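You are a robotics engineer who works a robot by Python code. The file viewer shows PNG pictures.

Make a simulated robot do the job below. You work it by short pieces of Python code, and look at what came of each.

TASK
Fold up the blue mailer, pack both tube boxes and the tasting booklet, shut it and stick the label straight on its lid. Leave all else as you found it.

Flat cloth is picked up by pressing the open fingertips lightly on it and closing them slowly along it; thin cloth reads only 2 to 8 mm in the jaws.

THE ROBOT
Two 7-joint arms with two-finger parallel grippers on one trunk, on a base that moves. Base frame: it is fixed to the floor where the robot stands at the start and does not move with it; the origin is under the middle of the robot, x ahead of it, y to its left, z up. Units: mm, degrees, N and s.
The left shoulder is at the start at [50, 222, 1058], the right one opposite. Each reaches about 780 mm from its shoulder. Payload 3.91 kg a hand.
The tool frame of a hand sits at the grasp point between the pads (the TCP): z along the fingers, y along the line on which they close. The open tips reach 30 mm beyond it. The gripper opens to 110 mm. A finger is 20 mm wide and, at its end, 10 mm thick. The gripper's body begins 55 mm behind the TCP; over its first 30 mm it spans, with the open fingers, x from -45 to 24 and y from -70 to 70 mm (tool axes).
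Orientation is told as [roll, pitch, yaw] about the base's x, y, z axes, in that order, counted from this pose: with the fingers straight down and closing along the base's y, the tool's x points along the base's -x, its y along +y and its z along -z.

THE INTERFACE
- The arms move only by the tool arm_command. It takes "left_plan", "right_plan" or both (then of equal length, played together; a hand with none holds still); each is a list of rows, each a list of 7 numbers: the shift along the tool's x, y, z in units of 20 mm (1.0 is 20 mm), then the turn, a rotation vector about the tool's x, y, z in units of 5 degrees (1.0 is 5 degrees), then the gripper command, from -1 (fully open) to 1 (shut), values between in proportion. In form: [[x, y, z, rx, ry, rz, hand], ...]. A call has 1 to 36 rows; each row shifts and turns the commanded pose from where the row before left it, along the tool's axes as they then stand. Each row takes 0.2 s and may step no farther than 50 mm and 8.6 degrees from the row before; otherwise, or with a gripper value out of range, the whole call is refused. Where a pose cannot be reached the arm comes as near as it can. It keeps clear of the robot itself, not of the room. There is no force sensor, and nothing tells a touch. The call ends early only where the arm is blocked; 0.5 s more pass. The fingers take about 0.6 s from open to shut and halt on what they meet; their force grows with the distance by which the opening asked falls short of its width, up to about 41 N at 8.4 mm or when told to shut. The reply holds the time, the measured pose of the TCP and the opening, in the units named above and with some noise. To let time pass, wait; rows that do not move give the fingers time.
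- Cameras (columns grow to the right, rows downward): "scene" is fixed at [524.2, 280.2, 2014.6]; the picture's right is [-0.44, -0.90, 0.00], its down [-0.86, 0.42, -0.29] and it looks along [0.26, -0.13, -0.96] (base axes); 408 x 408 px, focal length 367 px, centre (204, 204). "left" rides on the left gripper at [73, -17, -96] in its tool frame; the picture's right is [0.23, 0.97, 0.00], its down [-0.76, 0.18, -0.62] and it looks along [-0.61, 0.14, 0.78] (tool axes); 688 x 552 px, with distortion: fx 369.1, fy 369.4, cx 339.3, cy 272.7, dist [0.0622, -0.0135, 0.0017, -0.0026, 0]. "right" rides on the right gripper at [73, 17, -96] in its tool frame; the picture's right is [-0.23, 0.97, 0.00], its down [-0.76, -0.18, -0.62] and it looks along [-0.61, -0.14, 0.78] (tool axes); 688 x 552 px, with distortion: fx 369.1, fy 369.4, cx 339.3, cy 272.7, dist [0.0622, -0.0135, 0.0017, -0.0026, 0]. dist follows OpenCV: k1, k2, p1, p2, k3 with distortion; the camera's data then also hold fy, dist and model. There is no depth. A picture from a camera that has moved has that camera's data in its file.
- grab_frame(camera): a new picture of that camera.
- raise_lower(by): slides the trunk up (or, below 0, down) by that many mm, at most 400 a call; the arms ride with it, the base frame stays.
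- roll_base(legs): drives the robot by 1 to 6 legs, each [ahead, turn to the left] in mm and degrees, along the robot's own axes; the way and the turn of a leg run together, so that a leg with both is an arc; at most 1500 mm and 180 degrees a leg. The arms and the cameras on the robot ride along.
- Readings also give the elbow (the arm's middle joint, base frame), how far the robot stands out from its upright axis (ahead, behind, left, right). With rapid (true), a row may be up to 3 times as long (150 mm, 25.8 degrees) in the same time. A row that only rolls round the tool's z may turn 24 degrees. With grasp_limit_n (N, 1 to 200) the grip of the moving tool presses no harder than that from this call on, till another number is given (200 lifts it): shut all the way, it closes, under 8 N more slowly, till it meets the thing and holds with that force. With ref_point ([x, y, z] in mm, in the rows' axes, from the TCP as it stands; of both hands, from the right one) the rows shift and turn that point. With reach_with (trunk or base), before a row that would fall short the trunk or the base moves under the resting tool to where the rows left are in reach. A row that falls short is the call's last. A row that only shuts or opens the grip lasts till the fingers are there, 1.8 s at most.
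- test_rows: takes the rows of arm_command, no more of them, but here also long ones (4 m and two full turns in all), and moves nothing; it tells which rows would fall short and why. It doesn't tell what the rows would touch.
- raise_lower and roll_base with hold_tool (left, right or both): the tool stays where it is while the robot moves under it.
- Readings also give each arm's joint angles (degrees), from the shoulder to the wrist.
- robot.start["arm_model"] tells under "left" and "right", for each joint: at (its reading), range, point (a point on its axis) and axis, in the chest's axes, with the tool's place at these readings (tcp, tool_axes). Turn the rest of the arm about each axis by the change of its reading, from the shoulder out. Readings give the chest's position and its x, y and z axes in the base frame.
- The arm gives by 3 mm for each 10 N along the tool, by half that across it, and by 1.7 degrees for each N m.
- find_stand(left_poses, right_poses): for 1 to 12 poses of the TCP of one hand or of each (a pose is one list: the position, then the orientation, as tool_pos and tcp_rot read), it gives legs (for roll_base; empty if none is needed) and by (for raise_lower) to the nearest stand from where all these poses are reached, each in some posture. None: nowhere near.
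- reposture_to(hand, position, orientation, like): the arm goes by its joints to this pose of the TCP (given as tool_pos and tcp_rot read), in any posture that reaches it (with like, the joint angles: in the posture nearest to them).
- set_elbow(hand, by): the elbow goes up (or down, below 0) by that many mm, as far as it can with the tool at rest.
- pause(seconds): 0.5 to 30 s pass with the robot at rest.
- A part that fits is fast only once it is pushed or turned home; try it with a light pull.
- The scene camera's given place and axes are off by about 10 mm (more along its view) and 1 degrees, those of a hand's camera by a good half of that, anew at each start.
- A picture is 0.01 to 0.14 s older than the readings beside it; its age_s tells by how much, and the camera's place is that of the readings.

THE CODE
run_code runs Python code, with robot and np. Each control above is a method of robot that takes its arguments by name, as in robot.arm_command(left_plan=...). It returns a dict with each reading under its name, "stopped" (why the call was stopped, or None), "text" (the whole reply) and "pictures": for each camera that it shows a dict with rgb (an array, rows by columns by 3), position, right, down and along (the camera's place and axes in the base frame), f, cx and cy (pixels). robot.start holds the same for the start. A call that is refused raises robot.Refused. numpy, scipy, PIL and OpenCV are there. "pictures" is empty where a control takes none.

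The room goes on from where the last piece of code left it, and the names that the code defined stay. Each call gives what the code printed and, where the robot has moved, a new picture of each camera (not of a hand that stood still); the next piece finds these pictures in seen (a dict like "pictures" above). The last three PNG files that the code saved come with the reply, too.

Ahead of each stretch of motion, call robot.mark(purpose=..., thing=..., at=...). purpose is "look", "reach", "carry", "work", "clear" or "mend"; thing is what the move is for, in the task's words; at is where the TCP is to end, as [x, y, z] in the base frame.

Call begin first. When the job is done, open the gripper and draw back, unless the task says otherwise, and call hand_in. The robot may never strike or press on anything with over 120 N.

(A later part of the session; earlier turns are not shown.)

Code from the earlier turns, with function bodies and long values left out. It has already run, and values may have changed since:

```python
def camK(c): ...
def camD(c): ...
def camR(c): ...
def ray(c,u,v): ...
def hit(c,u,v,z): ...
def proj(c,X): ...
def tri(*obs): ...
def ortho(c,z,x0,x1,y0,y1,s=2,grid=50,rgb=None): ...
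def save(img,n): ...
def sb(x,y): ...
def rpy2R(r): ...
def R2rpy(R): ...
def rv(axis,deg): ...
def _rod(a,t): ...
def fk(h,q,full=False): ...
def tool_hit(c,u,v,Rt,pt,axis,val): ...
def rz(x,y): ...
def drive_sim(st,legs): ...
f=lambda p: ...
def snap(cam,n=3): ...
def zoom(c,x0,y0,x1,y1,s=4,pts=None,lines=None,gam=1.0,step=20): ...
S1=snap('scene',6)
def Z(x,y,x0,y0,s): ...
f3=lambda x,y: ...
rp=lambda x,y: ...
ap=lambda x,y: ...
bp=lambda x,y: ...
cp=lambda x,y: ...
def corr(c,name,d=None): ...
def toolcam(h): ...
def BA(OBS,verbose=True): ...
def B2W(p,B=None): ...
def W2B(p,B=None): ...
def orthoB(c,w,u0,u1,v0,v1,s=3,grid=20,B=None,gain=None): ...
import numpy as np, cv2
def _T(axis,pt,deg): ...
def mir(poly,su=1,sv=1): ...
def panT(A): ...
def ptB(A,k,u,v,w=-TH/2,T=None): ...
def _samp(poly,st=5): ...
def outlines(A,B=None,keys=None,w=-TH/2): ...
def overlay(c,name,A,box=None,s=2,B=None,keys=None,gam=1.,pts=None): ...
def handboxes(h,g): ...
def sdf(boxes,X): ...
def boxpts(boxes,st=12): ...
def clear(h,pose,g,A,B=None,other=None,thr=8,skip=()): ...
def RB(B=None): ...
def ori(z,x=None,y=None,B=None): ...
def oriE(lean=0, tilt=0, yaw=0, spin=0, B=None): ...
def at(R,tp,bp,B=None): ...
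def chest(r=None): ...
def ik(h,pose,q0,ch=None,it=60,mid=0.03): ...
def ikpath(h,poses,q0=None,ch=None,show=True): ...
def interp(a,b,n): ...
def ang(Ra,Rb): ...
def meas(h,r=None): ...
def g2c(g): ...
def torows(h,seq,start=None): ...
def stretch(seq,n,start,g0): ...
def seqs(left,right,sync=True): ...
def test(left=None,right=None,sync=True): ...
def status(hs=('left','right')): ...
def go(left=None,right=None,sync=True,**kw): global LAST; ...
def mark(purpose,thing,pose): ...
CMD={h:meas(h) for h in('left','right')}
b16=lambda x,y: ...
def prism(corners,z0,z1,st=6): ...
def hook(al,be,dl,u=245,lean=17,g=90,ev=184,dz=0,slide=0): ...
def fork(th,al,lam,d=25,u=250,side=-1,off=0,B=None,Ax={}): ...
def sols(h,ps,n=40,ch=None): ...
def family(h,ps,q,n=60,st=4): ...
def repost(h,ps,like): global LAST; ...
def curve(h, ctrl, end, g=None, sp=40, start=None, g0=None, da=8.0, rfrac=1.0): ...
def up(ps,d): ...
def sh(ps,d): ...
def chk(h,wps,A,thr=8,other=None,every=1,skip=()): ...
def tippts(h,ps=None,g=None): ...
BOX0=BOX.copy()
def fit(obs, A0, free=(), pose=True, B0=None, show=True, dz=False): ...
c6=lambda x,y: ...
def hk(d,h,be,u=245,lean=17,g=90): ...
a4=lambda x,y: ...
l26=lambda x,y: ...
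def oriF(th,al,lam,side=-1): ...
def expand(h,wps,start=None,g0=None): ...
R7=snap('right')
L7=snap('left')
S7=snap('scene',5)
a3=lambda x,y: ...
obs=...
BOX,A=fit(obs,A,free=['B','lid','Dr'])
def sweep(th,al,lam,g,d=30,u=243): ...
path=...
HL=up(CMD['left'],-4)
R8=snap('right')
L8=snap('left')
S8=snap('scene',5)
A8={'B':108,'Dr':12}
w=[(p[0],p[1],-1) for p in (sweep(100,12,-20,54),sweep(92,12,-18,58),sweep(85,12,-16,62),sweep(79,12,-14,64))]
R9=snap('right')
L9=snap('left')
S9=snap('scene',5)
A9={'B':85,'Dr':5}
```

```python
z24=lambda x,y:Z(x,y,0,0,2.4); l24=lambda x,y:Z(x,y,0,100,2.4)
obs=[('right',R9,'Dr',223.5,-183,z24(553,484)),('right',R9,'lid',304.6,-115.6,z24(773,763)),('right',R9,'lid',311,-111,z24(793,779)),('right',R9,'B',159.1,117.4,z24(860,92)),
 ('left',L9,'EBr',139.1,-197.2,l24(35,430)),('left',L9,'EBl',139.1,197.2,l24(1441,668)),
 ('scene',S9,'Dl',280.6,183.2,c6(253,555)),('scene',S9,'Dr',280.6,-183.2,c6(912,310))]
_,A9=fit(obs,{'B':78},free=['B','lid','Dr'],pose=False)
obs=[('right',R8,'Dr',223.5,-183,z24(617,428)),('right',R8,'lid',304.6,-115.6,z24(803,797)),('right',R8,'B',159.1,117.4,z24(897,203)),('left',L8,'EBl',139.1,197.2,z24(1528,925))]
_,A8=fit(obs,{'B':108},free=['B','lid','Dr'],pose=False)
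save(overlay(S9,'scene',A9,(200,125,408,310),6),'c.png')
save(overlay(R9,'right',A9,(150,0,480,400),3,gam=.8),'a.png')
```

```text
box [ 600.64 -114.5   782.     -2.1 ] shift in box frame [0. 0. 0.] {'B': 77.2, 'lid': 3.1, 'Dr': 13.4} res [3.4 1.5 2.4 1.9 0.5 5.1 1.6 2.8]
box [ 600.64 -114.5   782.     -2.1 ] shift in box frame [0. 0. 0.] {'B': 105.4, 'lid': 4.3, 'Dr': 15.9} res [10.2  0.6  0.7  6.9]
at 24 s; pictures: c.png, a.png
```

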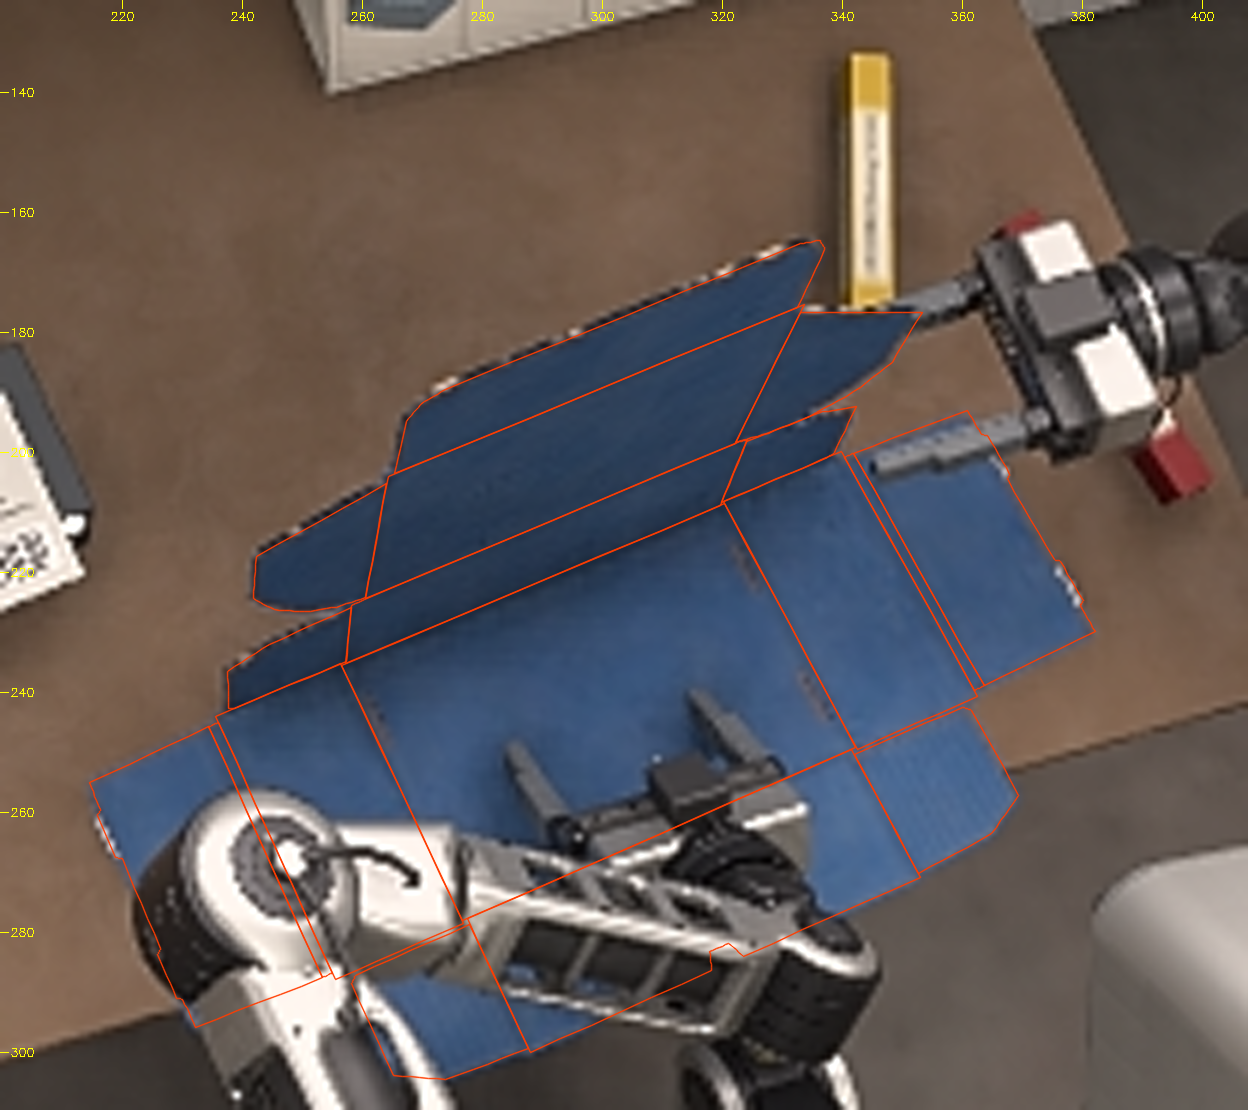

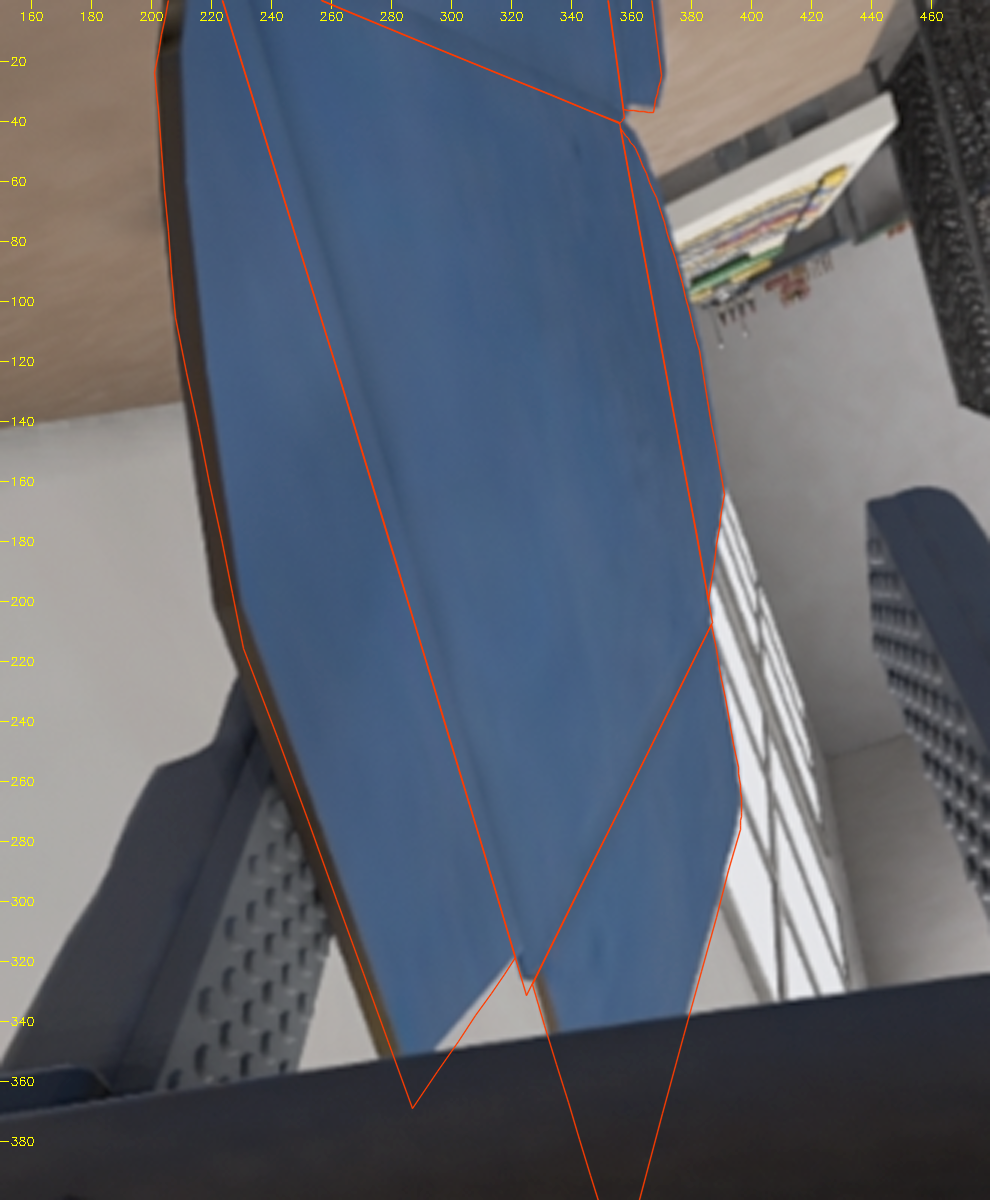

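```python
w=[(p[0],p[1],-1) for p in (sweep(71,13,-10,68),sweep(63,13,-6,72),sweep(55,13,-2,76),sweep(48,13,2,80))]
mark('work','blue mailer back wall',w[-1][0])
go(right=w)
R10=snap('right');L10=snap('left');S10=snap('scene',5)
A10={'B':50,'Dr':10}
save(overlay(L10,'left',A10,(0,100,688,400),2.4,gam=.7),'b.png')
save(overlay(R10,'right',A10,(0,0,688,400),2.4,gam=.8),'a.png')
save(overlay(S10,'scene',A10,(200,125,408,310),6),'c.png')
```

```text
right joints allow a turn about the tool's z of: [220.0, -140.0]
t 25.5 rows 4
right tcpB [ 149.1 -165.3  153.9] meas-cmd [-0.6 -1.2 -0.7] rot [-0.2  0.2 -0.4] g 79.7 q [57.5, 30.3, -39.3, 56.2, 129.3, -76.8, -38.6]
at 26 s; pictures: scene, right, b.png, a.png, c.png
```

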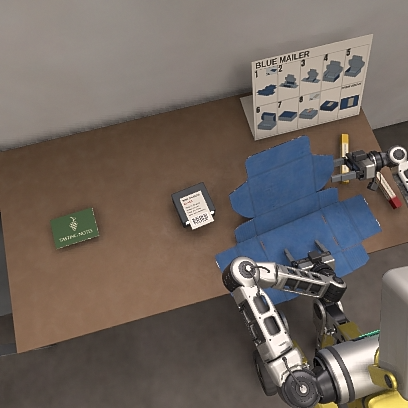

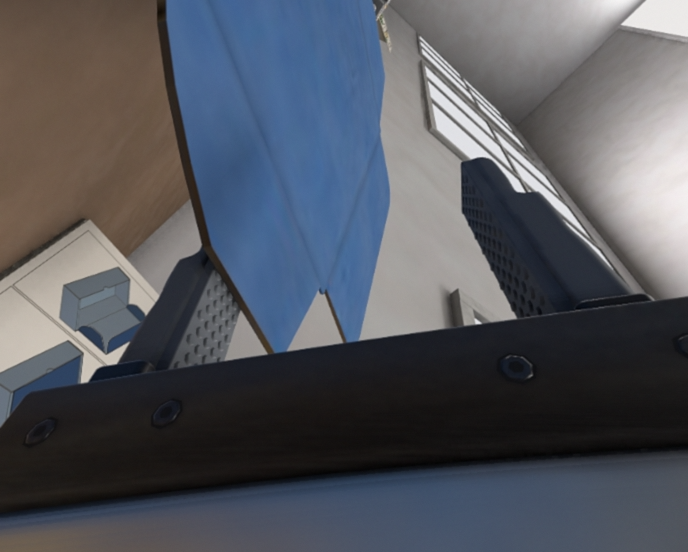

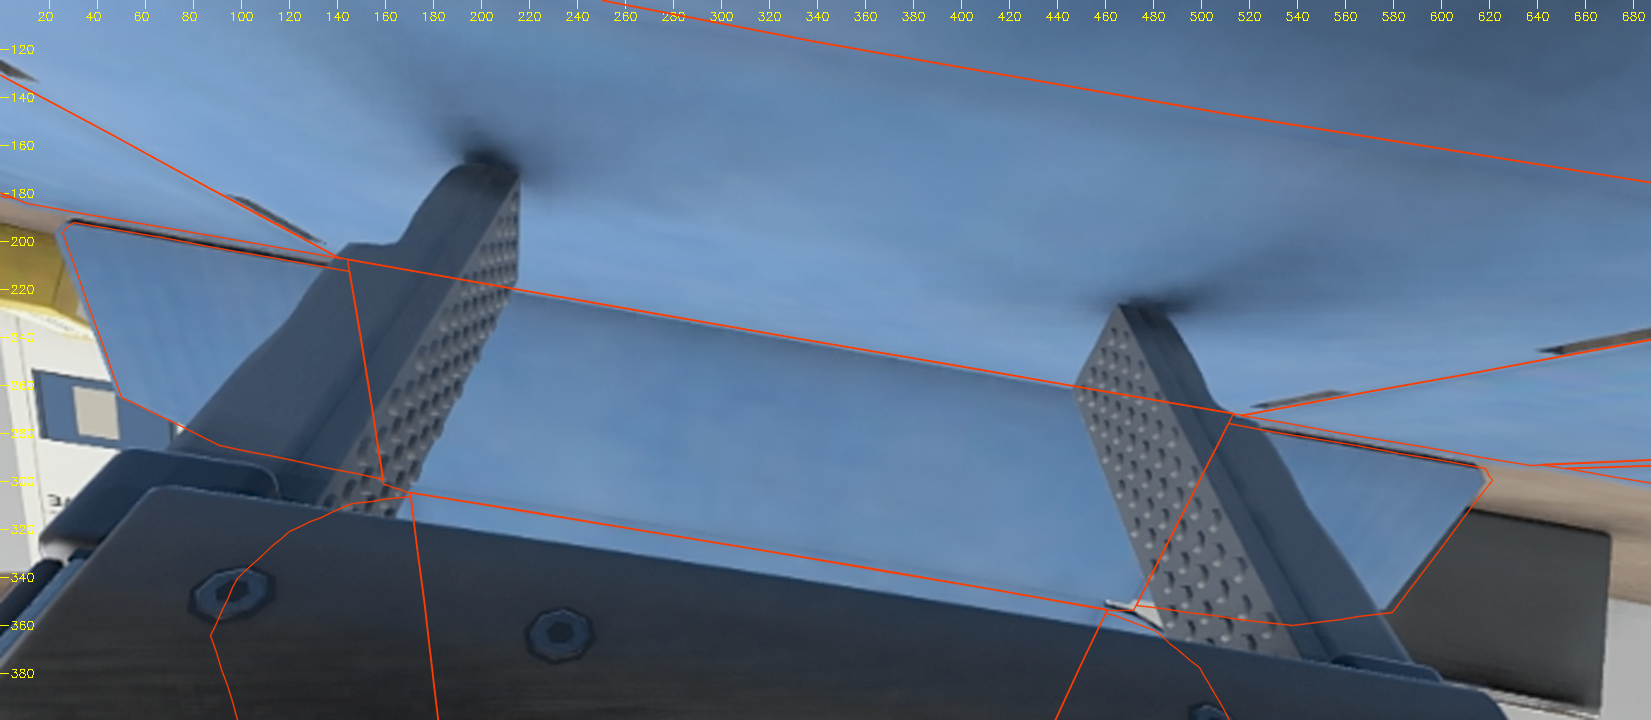

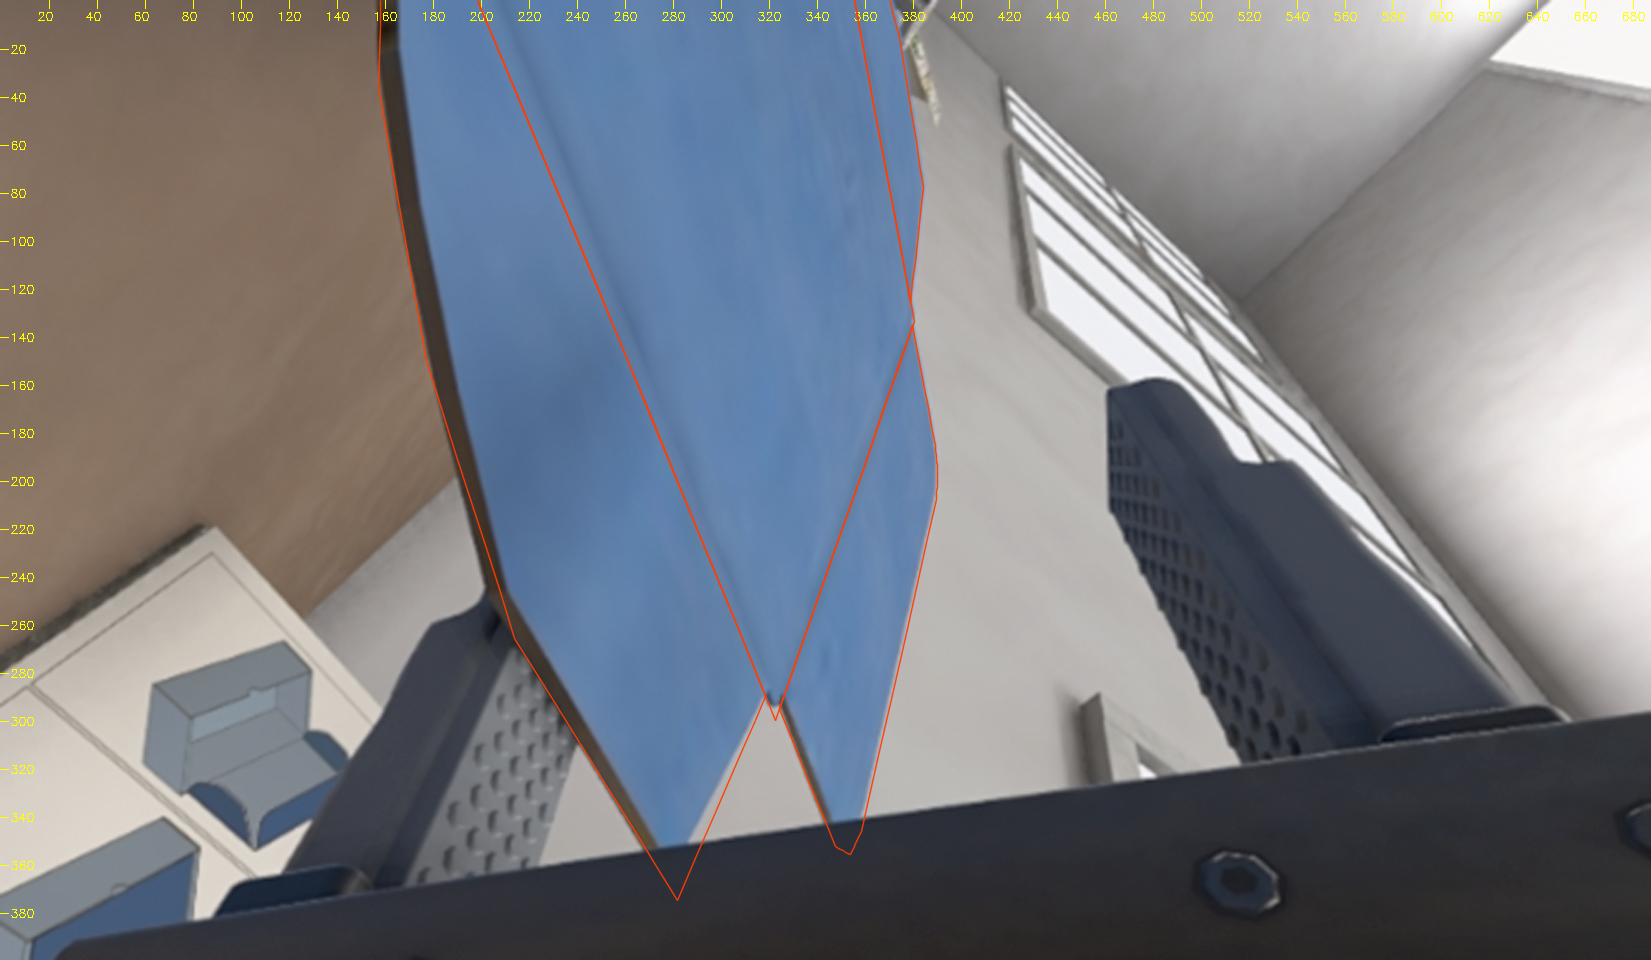

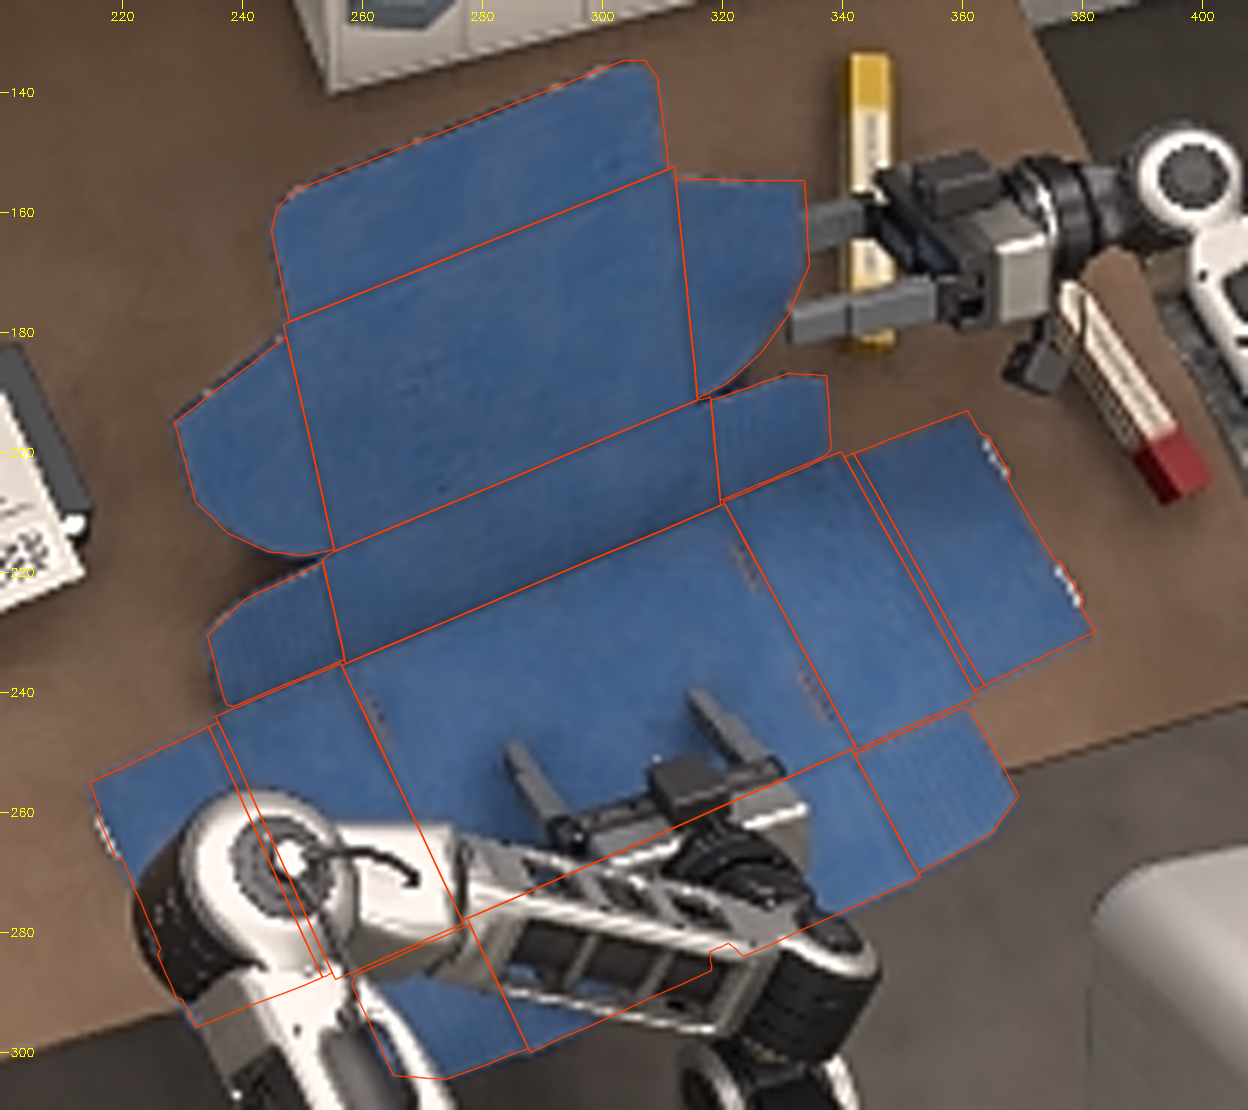

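```python
A={'B':48,'lid':2,'Dr':9}
HW=at(oriE(tilt=-12,yaw=-90) if False else ori((0,-0.2,-1),x=(0,1,0)),(10,0,30),(8,250,0))
print(W2B(B2W([[8-54,250,0],[8+54,250,0]]),BOX0))
l=[(up(CMD['left'],14),100,-1)]
l+=curve('left',[sh(l[0][0],(0,40,45))[0],up(HW,70)[0]],up(HW,5),100,start=l[0][0],sp=30)
l+=[(up(HW,-8),100,-2)]
chk('left',l,A,thr=12);ikpath('left',[CMD['left'],l[5][0],HW]);test(left=l)
p,R=CMD['right'];RW=(p+R@np.array([0,-12,-52]),R)
r_=[((p+R@np.array([0,-10,-20]),R),80,-1),(RW,70,-2)]
chk('right',r_,A,thr=12)
for b in(90,120,150,178): print(b,clear('left',HW,100,{'B':b,'Dr':8},thr=30,skip=('Il','Sl','Ol')))
cs=corr(S1,'scene');print('chest front',[hit(cs,365,333,z).round(0) for z in(900,1000,1100)],[hit(cs,318,348,z).round(0) for z in(1000,1100)])
```

```text
[[-74.63500268 254.26006976   0.        ]
 [ 32.48084064 268.05123033   0.        ]]
  left 0 {'f+:base': 5.2, 'f+:table': 7.0, 'f-:base': 5.3, 'f-:table': 7.0}
  left 12 {'f+:Il': 5.1, 'f+:table': 7.0, 'f-:Il': 5.1, 'f-:table': 7.0}
  left 13 {'f+:Il': -0.7, 'f+:table': 0.5, 'f-:Il': -0.7, 'f-:table': 0.5}
  left 14 {'f+:Il': -4.5, 'f+:table': -6.0, 'f-:Il': -5.5, 'f-:table': -6.0}
0 [  88.   11. -116.  124. -147.   93.  -57.] 0.0 elbow [-38. 258. 258.]
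1 [ 106.   47. -118.  137. -127.   60. -114.] 0.0 elbow [-103.  435.  329.]
2 [  99.   66. -113.  115.  -86.   66. -171.] 160.2 elbow [-166.  501.  292.]
15 rows: left hand would fall short: row 10, 11, 12, 13 (row 10: joint 7 at its end (1 is at the shoulder); short by 14.0 mm and 5.0 degrees; another posture of the arm reaches the last pose; with reach_with the robot looks for a place from which the rows are in reach)
  right 0 {'f-:Dr': 7.6}
  right 1 {'f-:Dr': 6.1}
90 {'f+:table': 2.0, 'f-:table': 2.0}
120 {'f+:table': 2.0, 'f-:table': 2.0}
150 {'f+:table': 2.0, 'f-:table': 2.0}
178 {'f+:table': 2.0, 'f-:table': 2.0}
chest front [array([ 277., -119.,  900.]), array([ 299.,  -83., 1000.]), array([ 320.,  -47., 1100.])] [array([ 320.,   49., 1000.]), array([ 339.,   72., 1100.])]
at 26 s; pictures: scene
```

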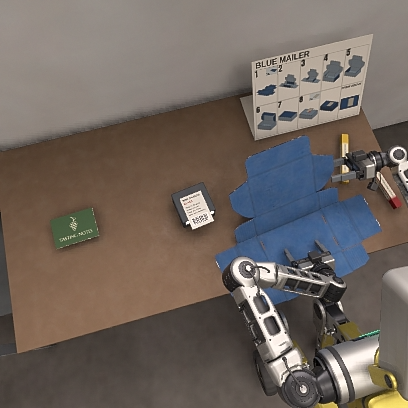

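```python
HW=at(ori((0.0,-np.sin(np.radians(38)),-np.cos(np.radians(38))),x=(0,-1,0)),(-10,0,30),(8,250,0))
print(ang(CMD['left'][1],HW[1]))
l=[(up(CMD['left'],14),100,-1)]
l+=curve('left',[sh(l[0][0],(0,40,45))[0],up(HW,60)[0]],up(HW,5),100,start=l[0][0],sp=30,rfrac=.95)
l+=[(up(HW,-8),100,-2)]
chk('left',l,A,thr=12);ikpath('left',[CMD['left'],l[5][0],HW]);test(left=l)
for b in(90,120,150,178): print(b,clear('left',HW,100,{'B':b,'Dr':8},thr=40,skip=('Il','Sl','Ol')))
```

```text
120.71009469023473
  left 0 {'f+:base': 5.2, 'f+:table': 7.0, 'f-:base': 5.3, 'f-:table': 7.0}
  left 1 {'f+:base': 10.6}
  left 16 {'f+:Il': 5.1, 'f+:table': 7.0, 'f-:Il': 5.1, 'f-:table': 7.0}
  left 17 {'f+:Il': -0.5, 'f+:table': 0.5, 'f-:Il': -0.5, 'f-:table': 0.5}
  left 18 {'f+:Il': -4.5, 'f+:table': -6.0, 'f-:Il': -4.5, 'f-:table': -6.0}
0 [  88.   11. -116.  124. -147.   93.  -57.] 0.0 elbow [-38. 258. 258.]
1 [  93.   38. -103.  132. -122.   79.  -48.] 0.0 elbow [-70. 391. 288.]
2 [ 75.  78. -92. 108. -62.  55. -68.] 0.0 elbow [-224.  531.  257.]
19 rows: every row is in reach
90 {'f+:table': 2.0, 'f-:EBl': 37.9, 'f-:table': 2.0}
120 {'f+:table': 2.0, 'f-:EBl': 36.1, 'f-:table': 2.0}
150 {'f+:table': 2.0, 'f-:EBl': 36.0, 'f-:table': 2.0}
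178 {'f+:table': 2.0, 'f-:EBl': 38.0, 'f-:table': 2.0}
at 26 s; pictures: scene
```

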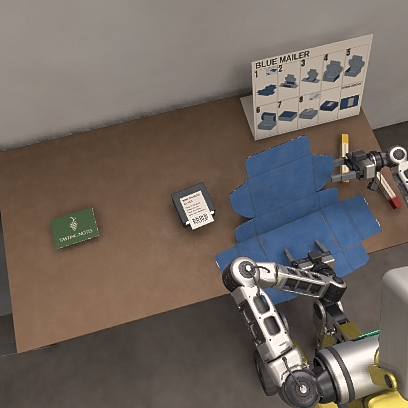

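```python
mark('reach','blue mailer side wing',HW)
go(left=l,right=r_,sync=False)
R11=snap('right');L11=snap('left');S11=snap('scene',5)
save(overlay(L11,'left',A,(0,0,688,400),2.4,gam=.7),'b.png')
save(overlay(R11,'right',A,(0,0,688,400),2.4,gam=.8),'a.png')
save(overlay(S11,'scene',A,(200,125,408,310),6),'c.png')
```

```text
left joints allow a turn about the tool's z of: [100.0, -240.0]
right joints allow a turn about the tool's z of: [220.0, -130.0]
t 29.5 rows 19
left tcpB [  7.9 262.9  30.4] meas-cmd [-0.1  2.3  8.6] rot [-0.4 -0.   0. ] g 99.9 q [64.3, 78.2, -80.1, 107.5, -63.4, 57.4, -67.9]
right tcpB [ 148.8 -217.1  153.1] meas-cmd [ 0.3  0.4 -0.1] rot [-0.1  0.  -0.1] g 70.5 q [60.1, 31.7, -37.3, 46.9, 129.7, -85.3, -42.7]
at 30 s; pictures: scene, right, left, b.png, a.png, c.png
```

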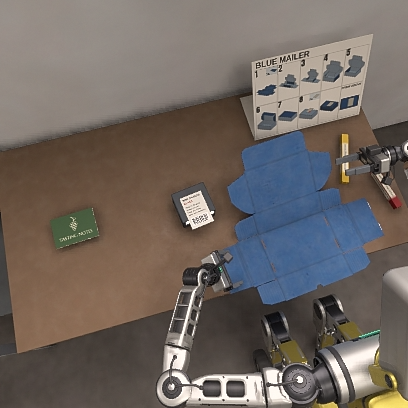

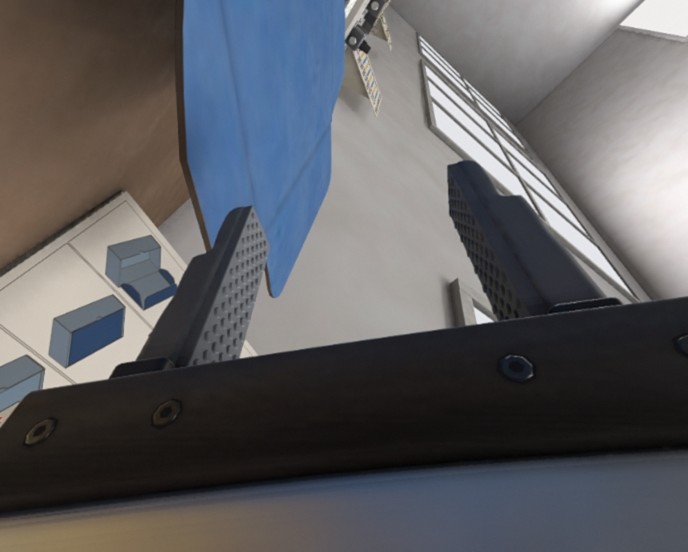

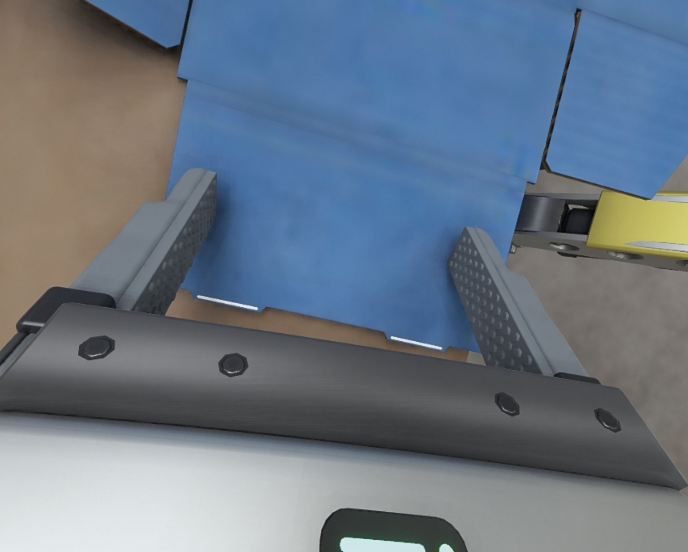

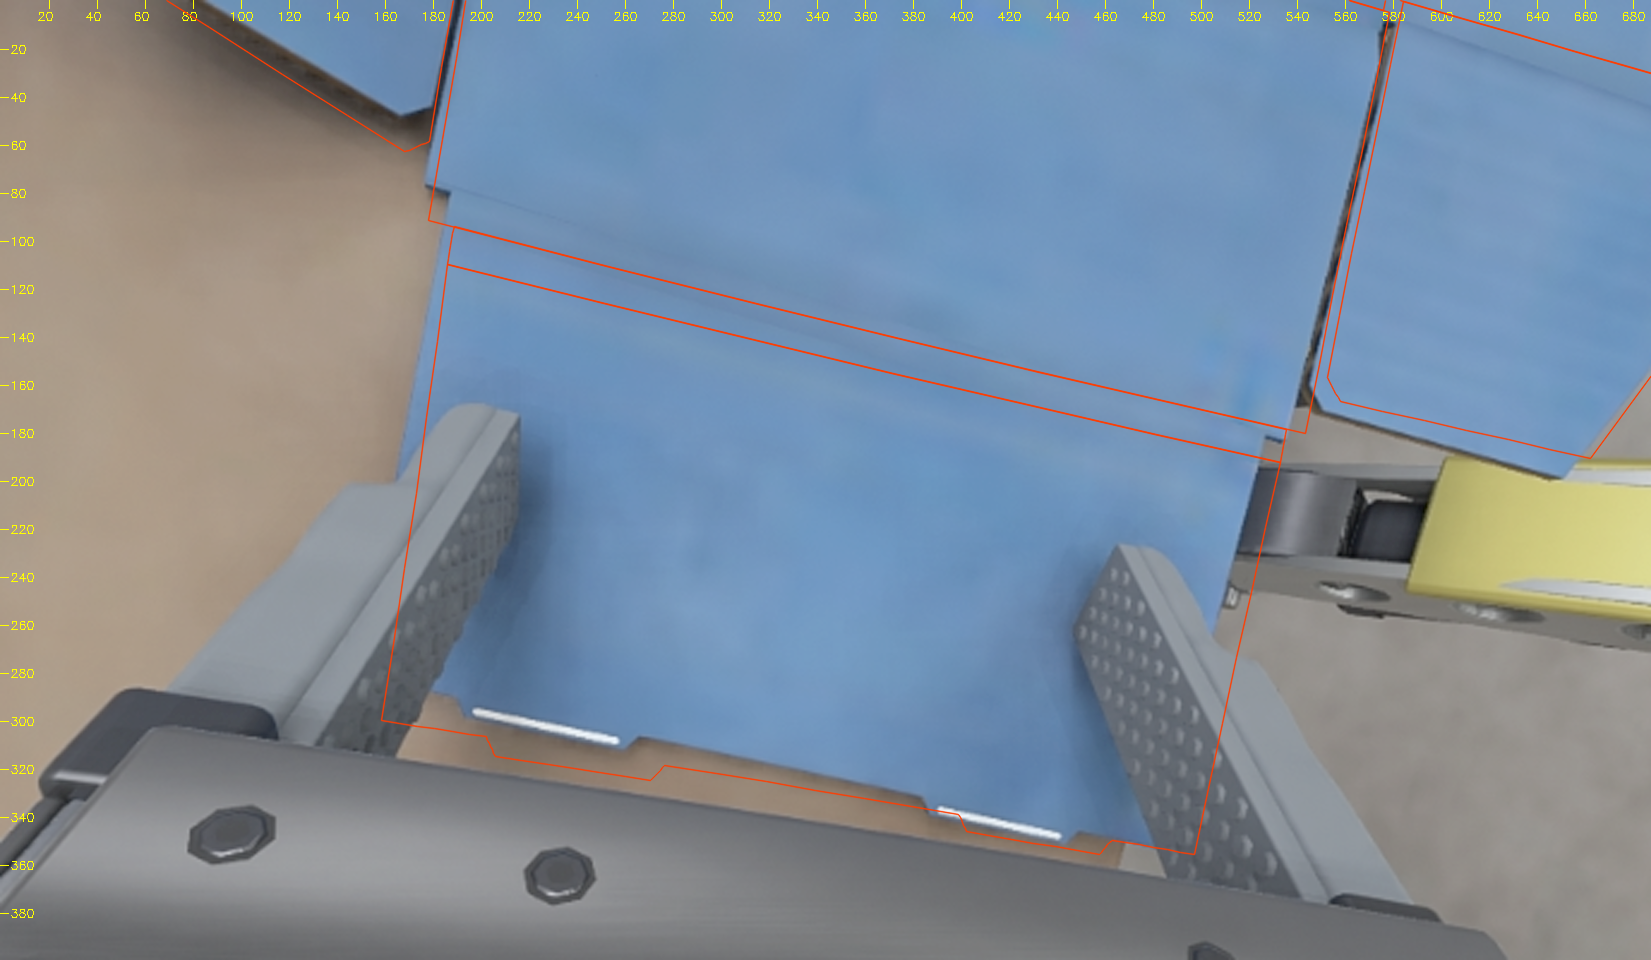

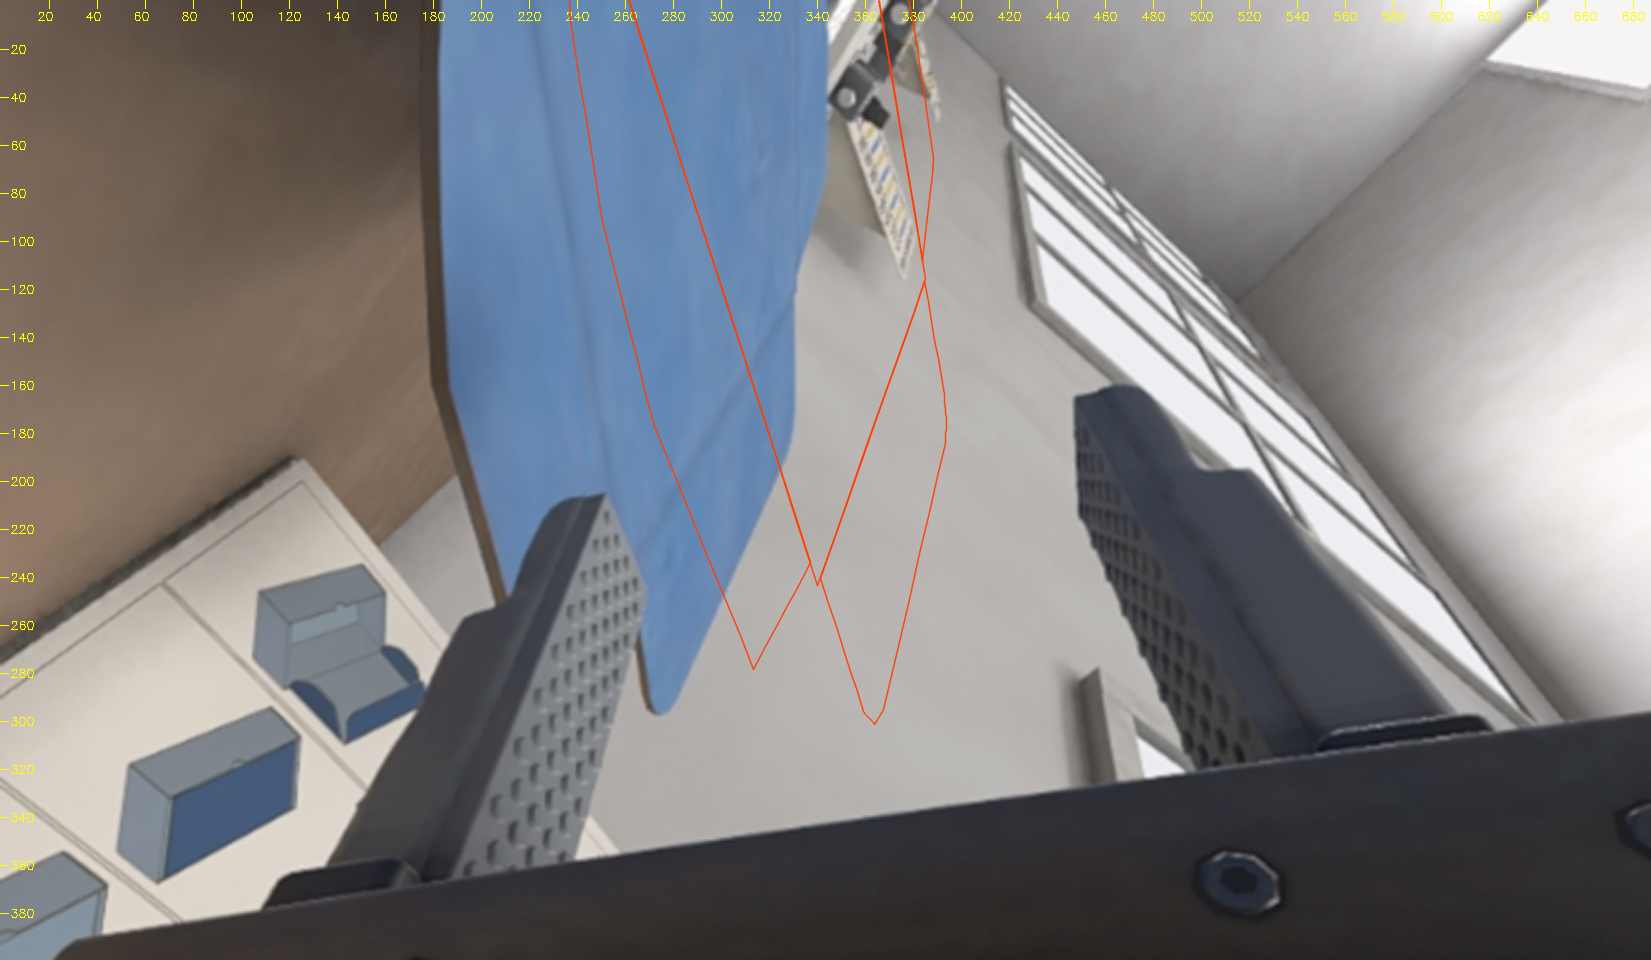

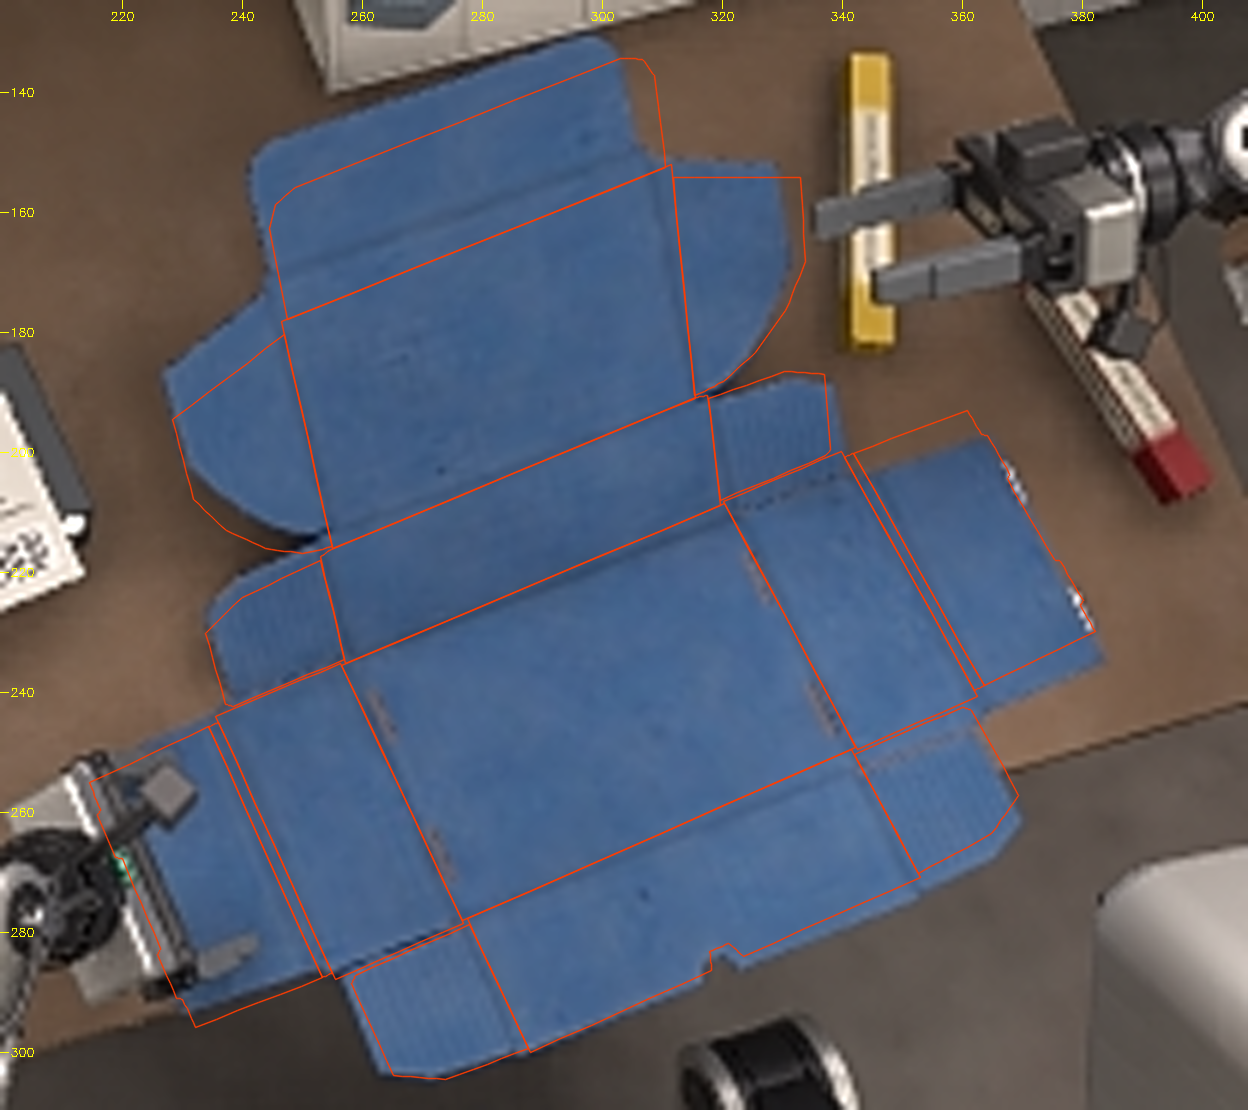

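```python
obs=[('left',L11,'Ol',80.3,204.5,z24(424,186)),('left',L11,'Ol',-80.3,204.5,z24(1284,437)),('left',L11,'Il',54.2,288.4,z24(475,711)),('left',L11,'Il',29.4,288.4,z24(618,741)),('left',L11,'Il',-29.4,288.4,z24(939,810)),('left',L11,'Il',-54.2,288.4,z24(1059,836)),
('scene',S11,'Ir',42,-288.4,c6(1014,482)),('scene',S11,'Ir',-42,-288.4,c6(1082,609)),('scene',S11,'Dl',280.6,183.2,c6(163,371)),('scene',S11,'Dr',280.6,-183.2,c6(775,163)),('scene',S11,'F',-157.4,-122.8,c6(919,897)),('scene',S11,'EFr',-139.1,-197.2,c6(1022,820)),
('right',R11,'Dr',223.5,-183,z24(447,385)),('right',R11,'lid',304.6,115.6,z24(795,292)),('right',R11,'Dl',280.6,183.2,z24(827,170)),('scene',S11,'B',159.1,117.4,c6(328,534))]
BOX,A=fit(obs,{'B':35,'Dr':5},free=['B','lid','Dr'])
save(overlay(S11,'scene',A,(200,125,408,310),6),'c.png');save(overlay(R11,'right',A,(100,0,450,330),3),'a.png')
def pushB(th,be,lam,spin=0,u=243,v=-105,off=0):
    # shut fingertips on the lid's outer face; be: angle of fingers to the lid's plane
    T=panT({'B':th})['lid'];be_,la=np.radians(be),np.radians(lam)
    z=T[:3,:3]@np.array([np.sin(la)*np.cos(be_),np.cos(la)*np.cos(be_),np.sin(be_)]);n=T[:3,2]
    R=ori(z,y=n)@rv([0,0,1],spin);nw=RB()@n
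    c=np.array([[sx*10,sy*8,30] for sx in(1,-1) for sy in(1,-1)]+[[sx*10,sy*14,3] for sx in(1,-1) for sy in(1,-1)])@R.T
    ext=(c@nw).max()-(R@np.array([0,0,30.]))@nw
    p=B2W((T@[u,v,-2-off,1])[:3])-nw*ext
    return (p-R@np.array([0,0,30.]),R)
tab=[(30,12,12),(38,12,9),(48,13,5),(58,14,0),(68,16,-5),(78,18,-10),(88,21,-14),(98,24,-17),(108,27,-20),(118,30,-20),(128,34,-20),(138,38,-18),(148,42,-15),(158,46,-12),(168,50,-8),(176,52,-5)]
ikpath('right',[CMD['right']]+[pushB(*t) for t in tab[::2]+tab[-1:]])
for t in tab: print(t,clear('right',pushB(*t),0,{'B':t[0],'Dr':5},thr=15,other=(CMD['left'],100)))
```

```text
box [ 594.86 -116.53  782.     -4.47] shift in box frame [-5.7 -2.2  0. ] {'B': 35.1, 'Dr': 8.6, 'lid': -1.0} res [4.2 4.2 3.1 1.4 0.8 3.4 1.1 1.2 1.9 0.3 1.4 1.2 0.4 8.1 1.9 0.7]
0 [ 60.  31. -35.  46. 127. -87. -42.] 0.0 elbow [-151. -359.  161.]
1 [ 58.  11. -24.  18. 132. -96. -45.] 63.1 elbow [-119. -266.  139.]
2 [  63.   11.  -24.   18.  127. -105.  -56.] 52.2 elbow [-109. -269.  162.]
3 [  69.   11.  -26.   18.  117. -111.  -72.] 20.7 elbow [ -98. -271.  193.]
4 [  67.   19.  -37.   41.  122. -110.  -78.] 0.0 elbow [-113. -306.  181.]
5 [ 62.  34. -44.  73. 124. -99. -82.] 0.0 elbow [-155. -370.  171.]
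6 [ 57.  44. -46.  95. 120. -90. -92.] 0.0 elbow [-196. -411.  167.]
7 [  50.   52.  -47.  110.  112.  -82. -106.] 0.0 elbow [-233. -435.  163.]
8 [  43.   57.  -50.  122.   98.  -74. -120.] 0.0 elbow [-263. -449.  160.]
9 [  40.   59.  -52.  125.   91.  -68. -125.] 0.0 elbow [-275. -454.  159.]
(30, 12, 12) {'f+:lid': -0.5, 'f+:Dr': 0.5, 'f-:lid': 8.1, 'f-:Dr': 9.5, 'body:Dr': 8.8, 'body:yel': -0.5, 'body:table': -29.8, 'wrist:red': -17.0, 'wrist:yel': -36.9, 'wrist:table': -58.7, 'cam:EBr': -4.1, 'cam:yel': -19.0, 'cam:table': -26.9}
(38, 12, 9) {'f+:lid': -0.4, 'f+:Dr': 0.6, 'f-:lid': 8.1, 'f-:Dr': 9.5, 'body:Dr': 8.8, 'body:yel': 7.7, 'body:table': -4.8, 'wrist:red': -14.6, 'wrist:yel': -29.1, 'wrist:table': -34.7, 'cam:EBr': 1.5, 'cam:yel': -20.8, 'cam:table': -15.1}
(48, 13, 5) {'f+:lid': -0.5, 'f+:Dr': 0.5, 'f-:lid': 7.8, 'f-:Dr': 9.5, 'body:Dr': 9.6, 'wrist:red': 7.1, 'wrist:yel': -7.9, 'wrist:table': -1.6, 'cam:EBr': 9.9, 'cam:yel': -12.6, 'cam:table': 1.5}
(58, 14, 0) {'f+:lid': -0.4, 'f+:Dr': 0.8, 'f-:lid': 7.8, 'f-:Dr': 9.8, 'body:Dr': 11.2, 'cam:yel': 0.5}
(68, 16, -5) {'f+:lid': -0.6, 'f+:Dr': 0.8, 'f-:lid': 7.7, 'f-:Dr': 9.8, 'body:Dr': 9.4}
(78, 18, -10) {'f+:lid': -0.9, 'f+:Dr': 0.6, 'f-:lid': 7.6, 'f-:Dr': 9.6, 'body:Dr': 8.4}
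(88, 21, -14) {'f+:lid': -0.8, 'f+:Dr': 0.6, 'f-:lid': 7.5, 'f-:Dr': 9.5, 'body:Dr': 9.2}
(98, 24, -17) {'f+:lid': -0.6, 'f+:Dr': 0.5, 'f-:lid': 7.3, 'f-:Dr': 9.3, 'body:Dr': 10.8}
(108, 27, -20) {'f+:lid': -0.6, 'f+:Dr': 0.3, 'f-:lid': 7.1, 'f-:Dr': 9.0, 'body:Dr': 12.8}
(118, 30, -20) {'f+:lid': -0.8, 'f+:Dr': 0.3, 'f-:lid': 6.9, 'f-:Dr': 8.9}
(128, 34, -20) {'f+:lid': -0.7, 'f+:Dr': 0.1, 'f-:lid': 6.6, 'f-:Dr': 8.8}
(138, 38, -18) {'f+:lid': -0.4, 'f+:Dr': 0.1, 'f-:lid': 6.3, 'f-:Dr': 8.7}
(148, 42, -15) {'f+:lid': -0.7, 'f+:Dr': 0.2, 'f-:lid': 5.9, 'f-:Dr': 8.8}
(158, 46, -12) {'f+:lid': -0.5, 'f+:Dr': 0.1, 'f-:lid': 5.6, 'f-:Dr': 8.9}
(168, 50, -8) {'f+:lid': 0.1, 'f+:Dr': 0.2, 'f-:lid': 5.1, 'f-:Dr': 9.2}
(176, 52, -5) {'f+:base': 10.4, 'f+:F': 10.4, 'f+:lid': 0.6, 'f+:EFr': 14.5, 'f+:Dr': 0.5, 'f+:table': 12.2, 'f-:lid': 4.9, 'f-:Dr': 9.5}
at 30 s; pictures: c.png, a.png
```

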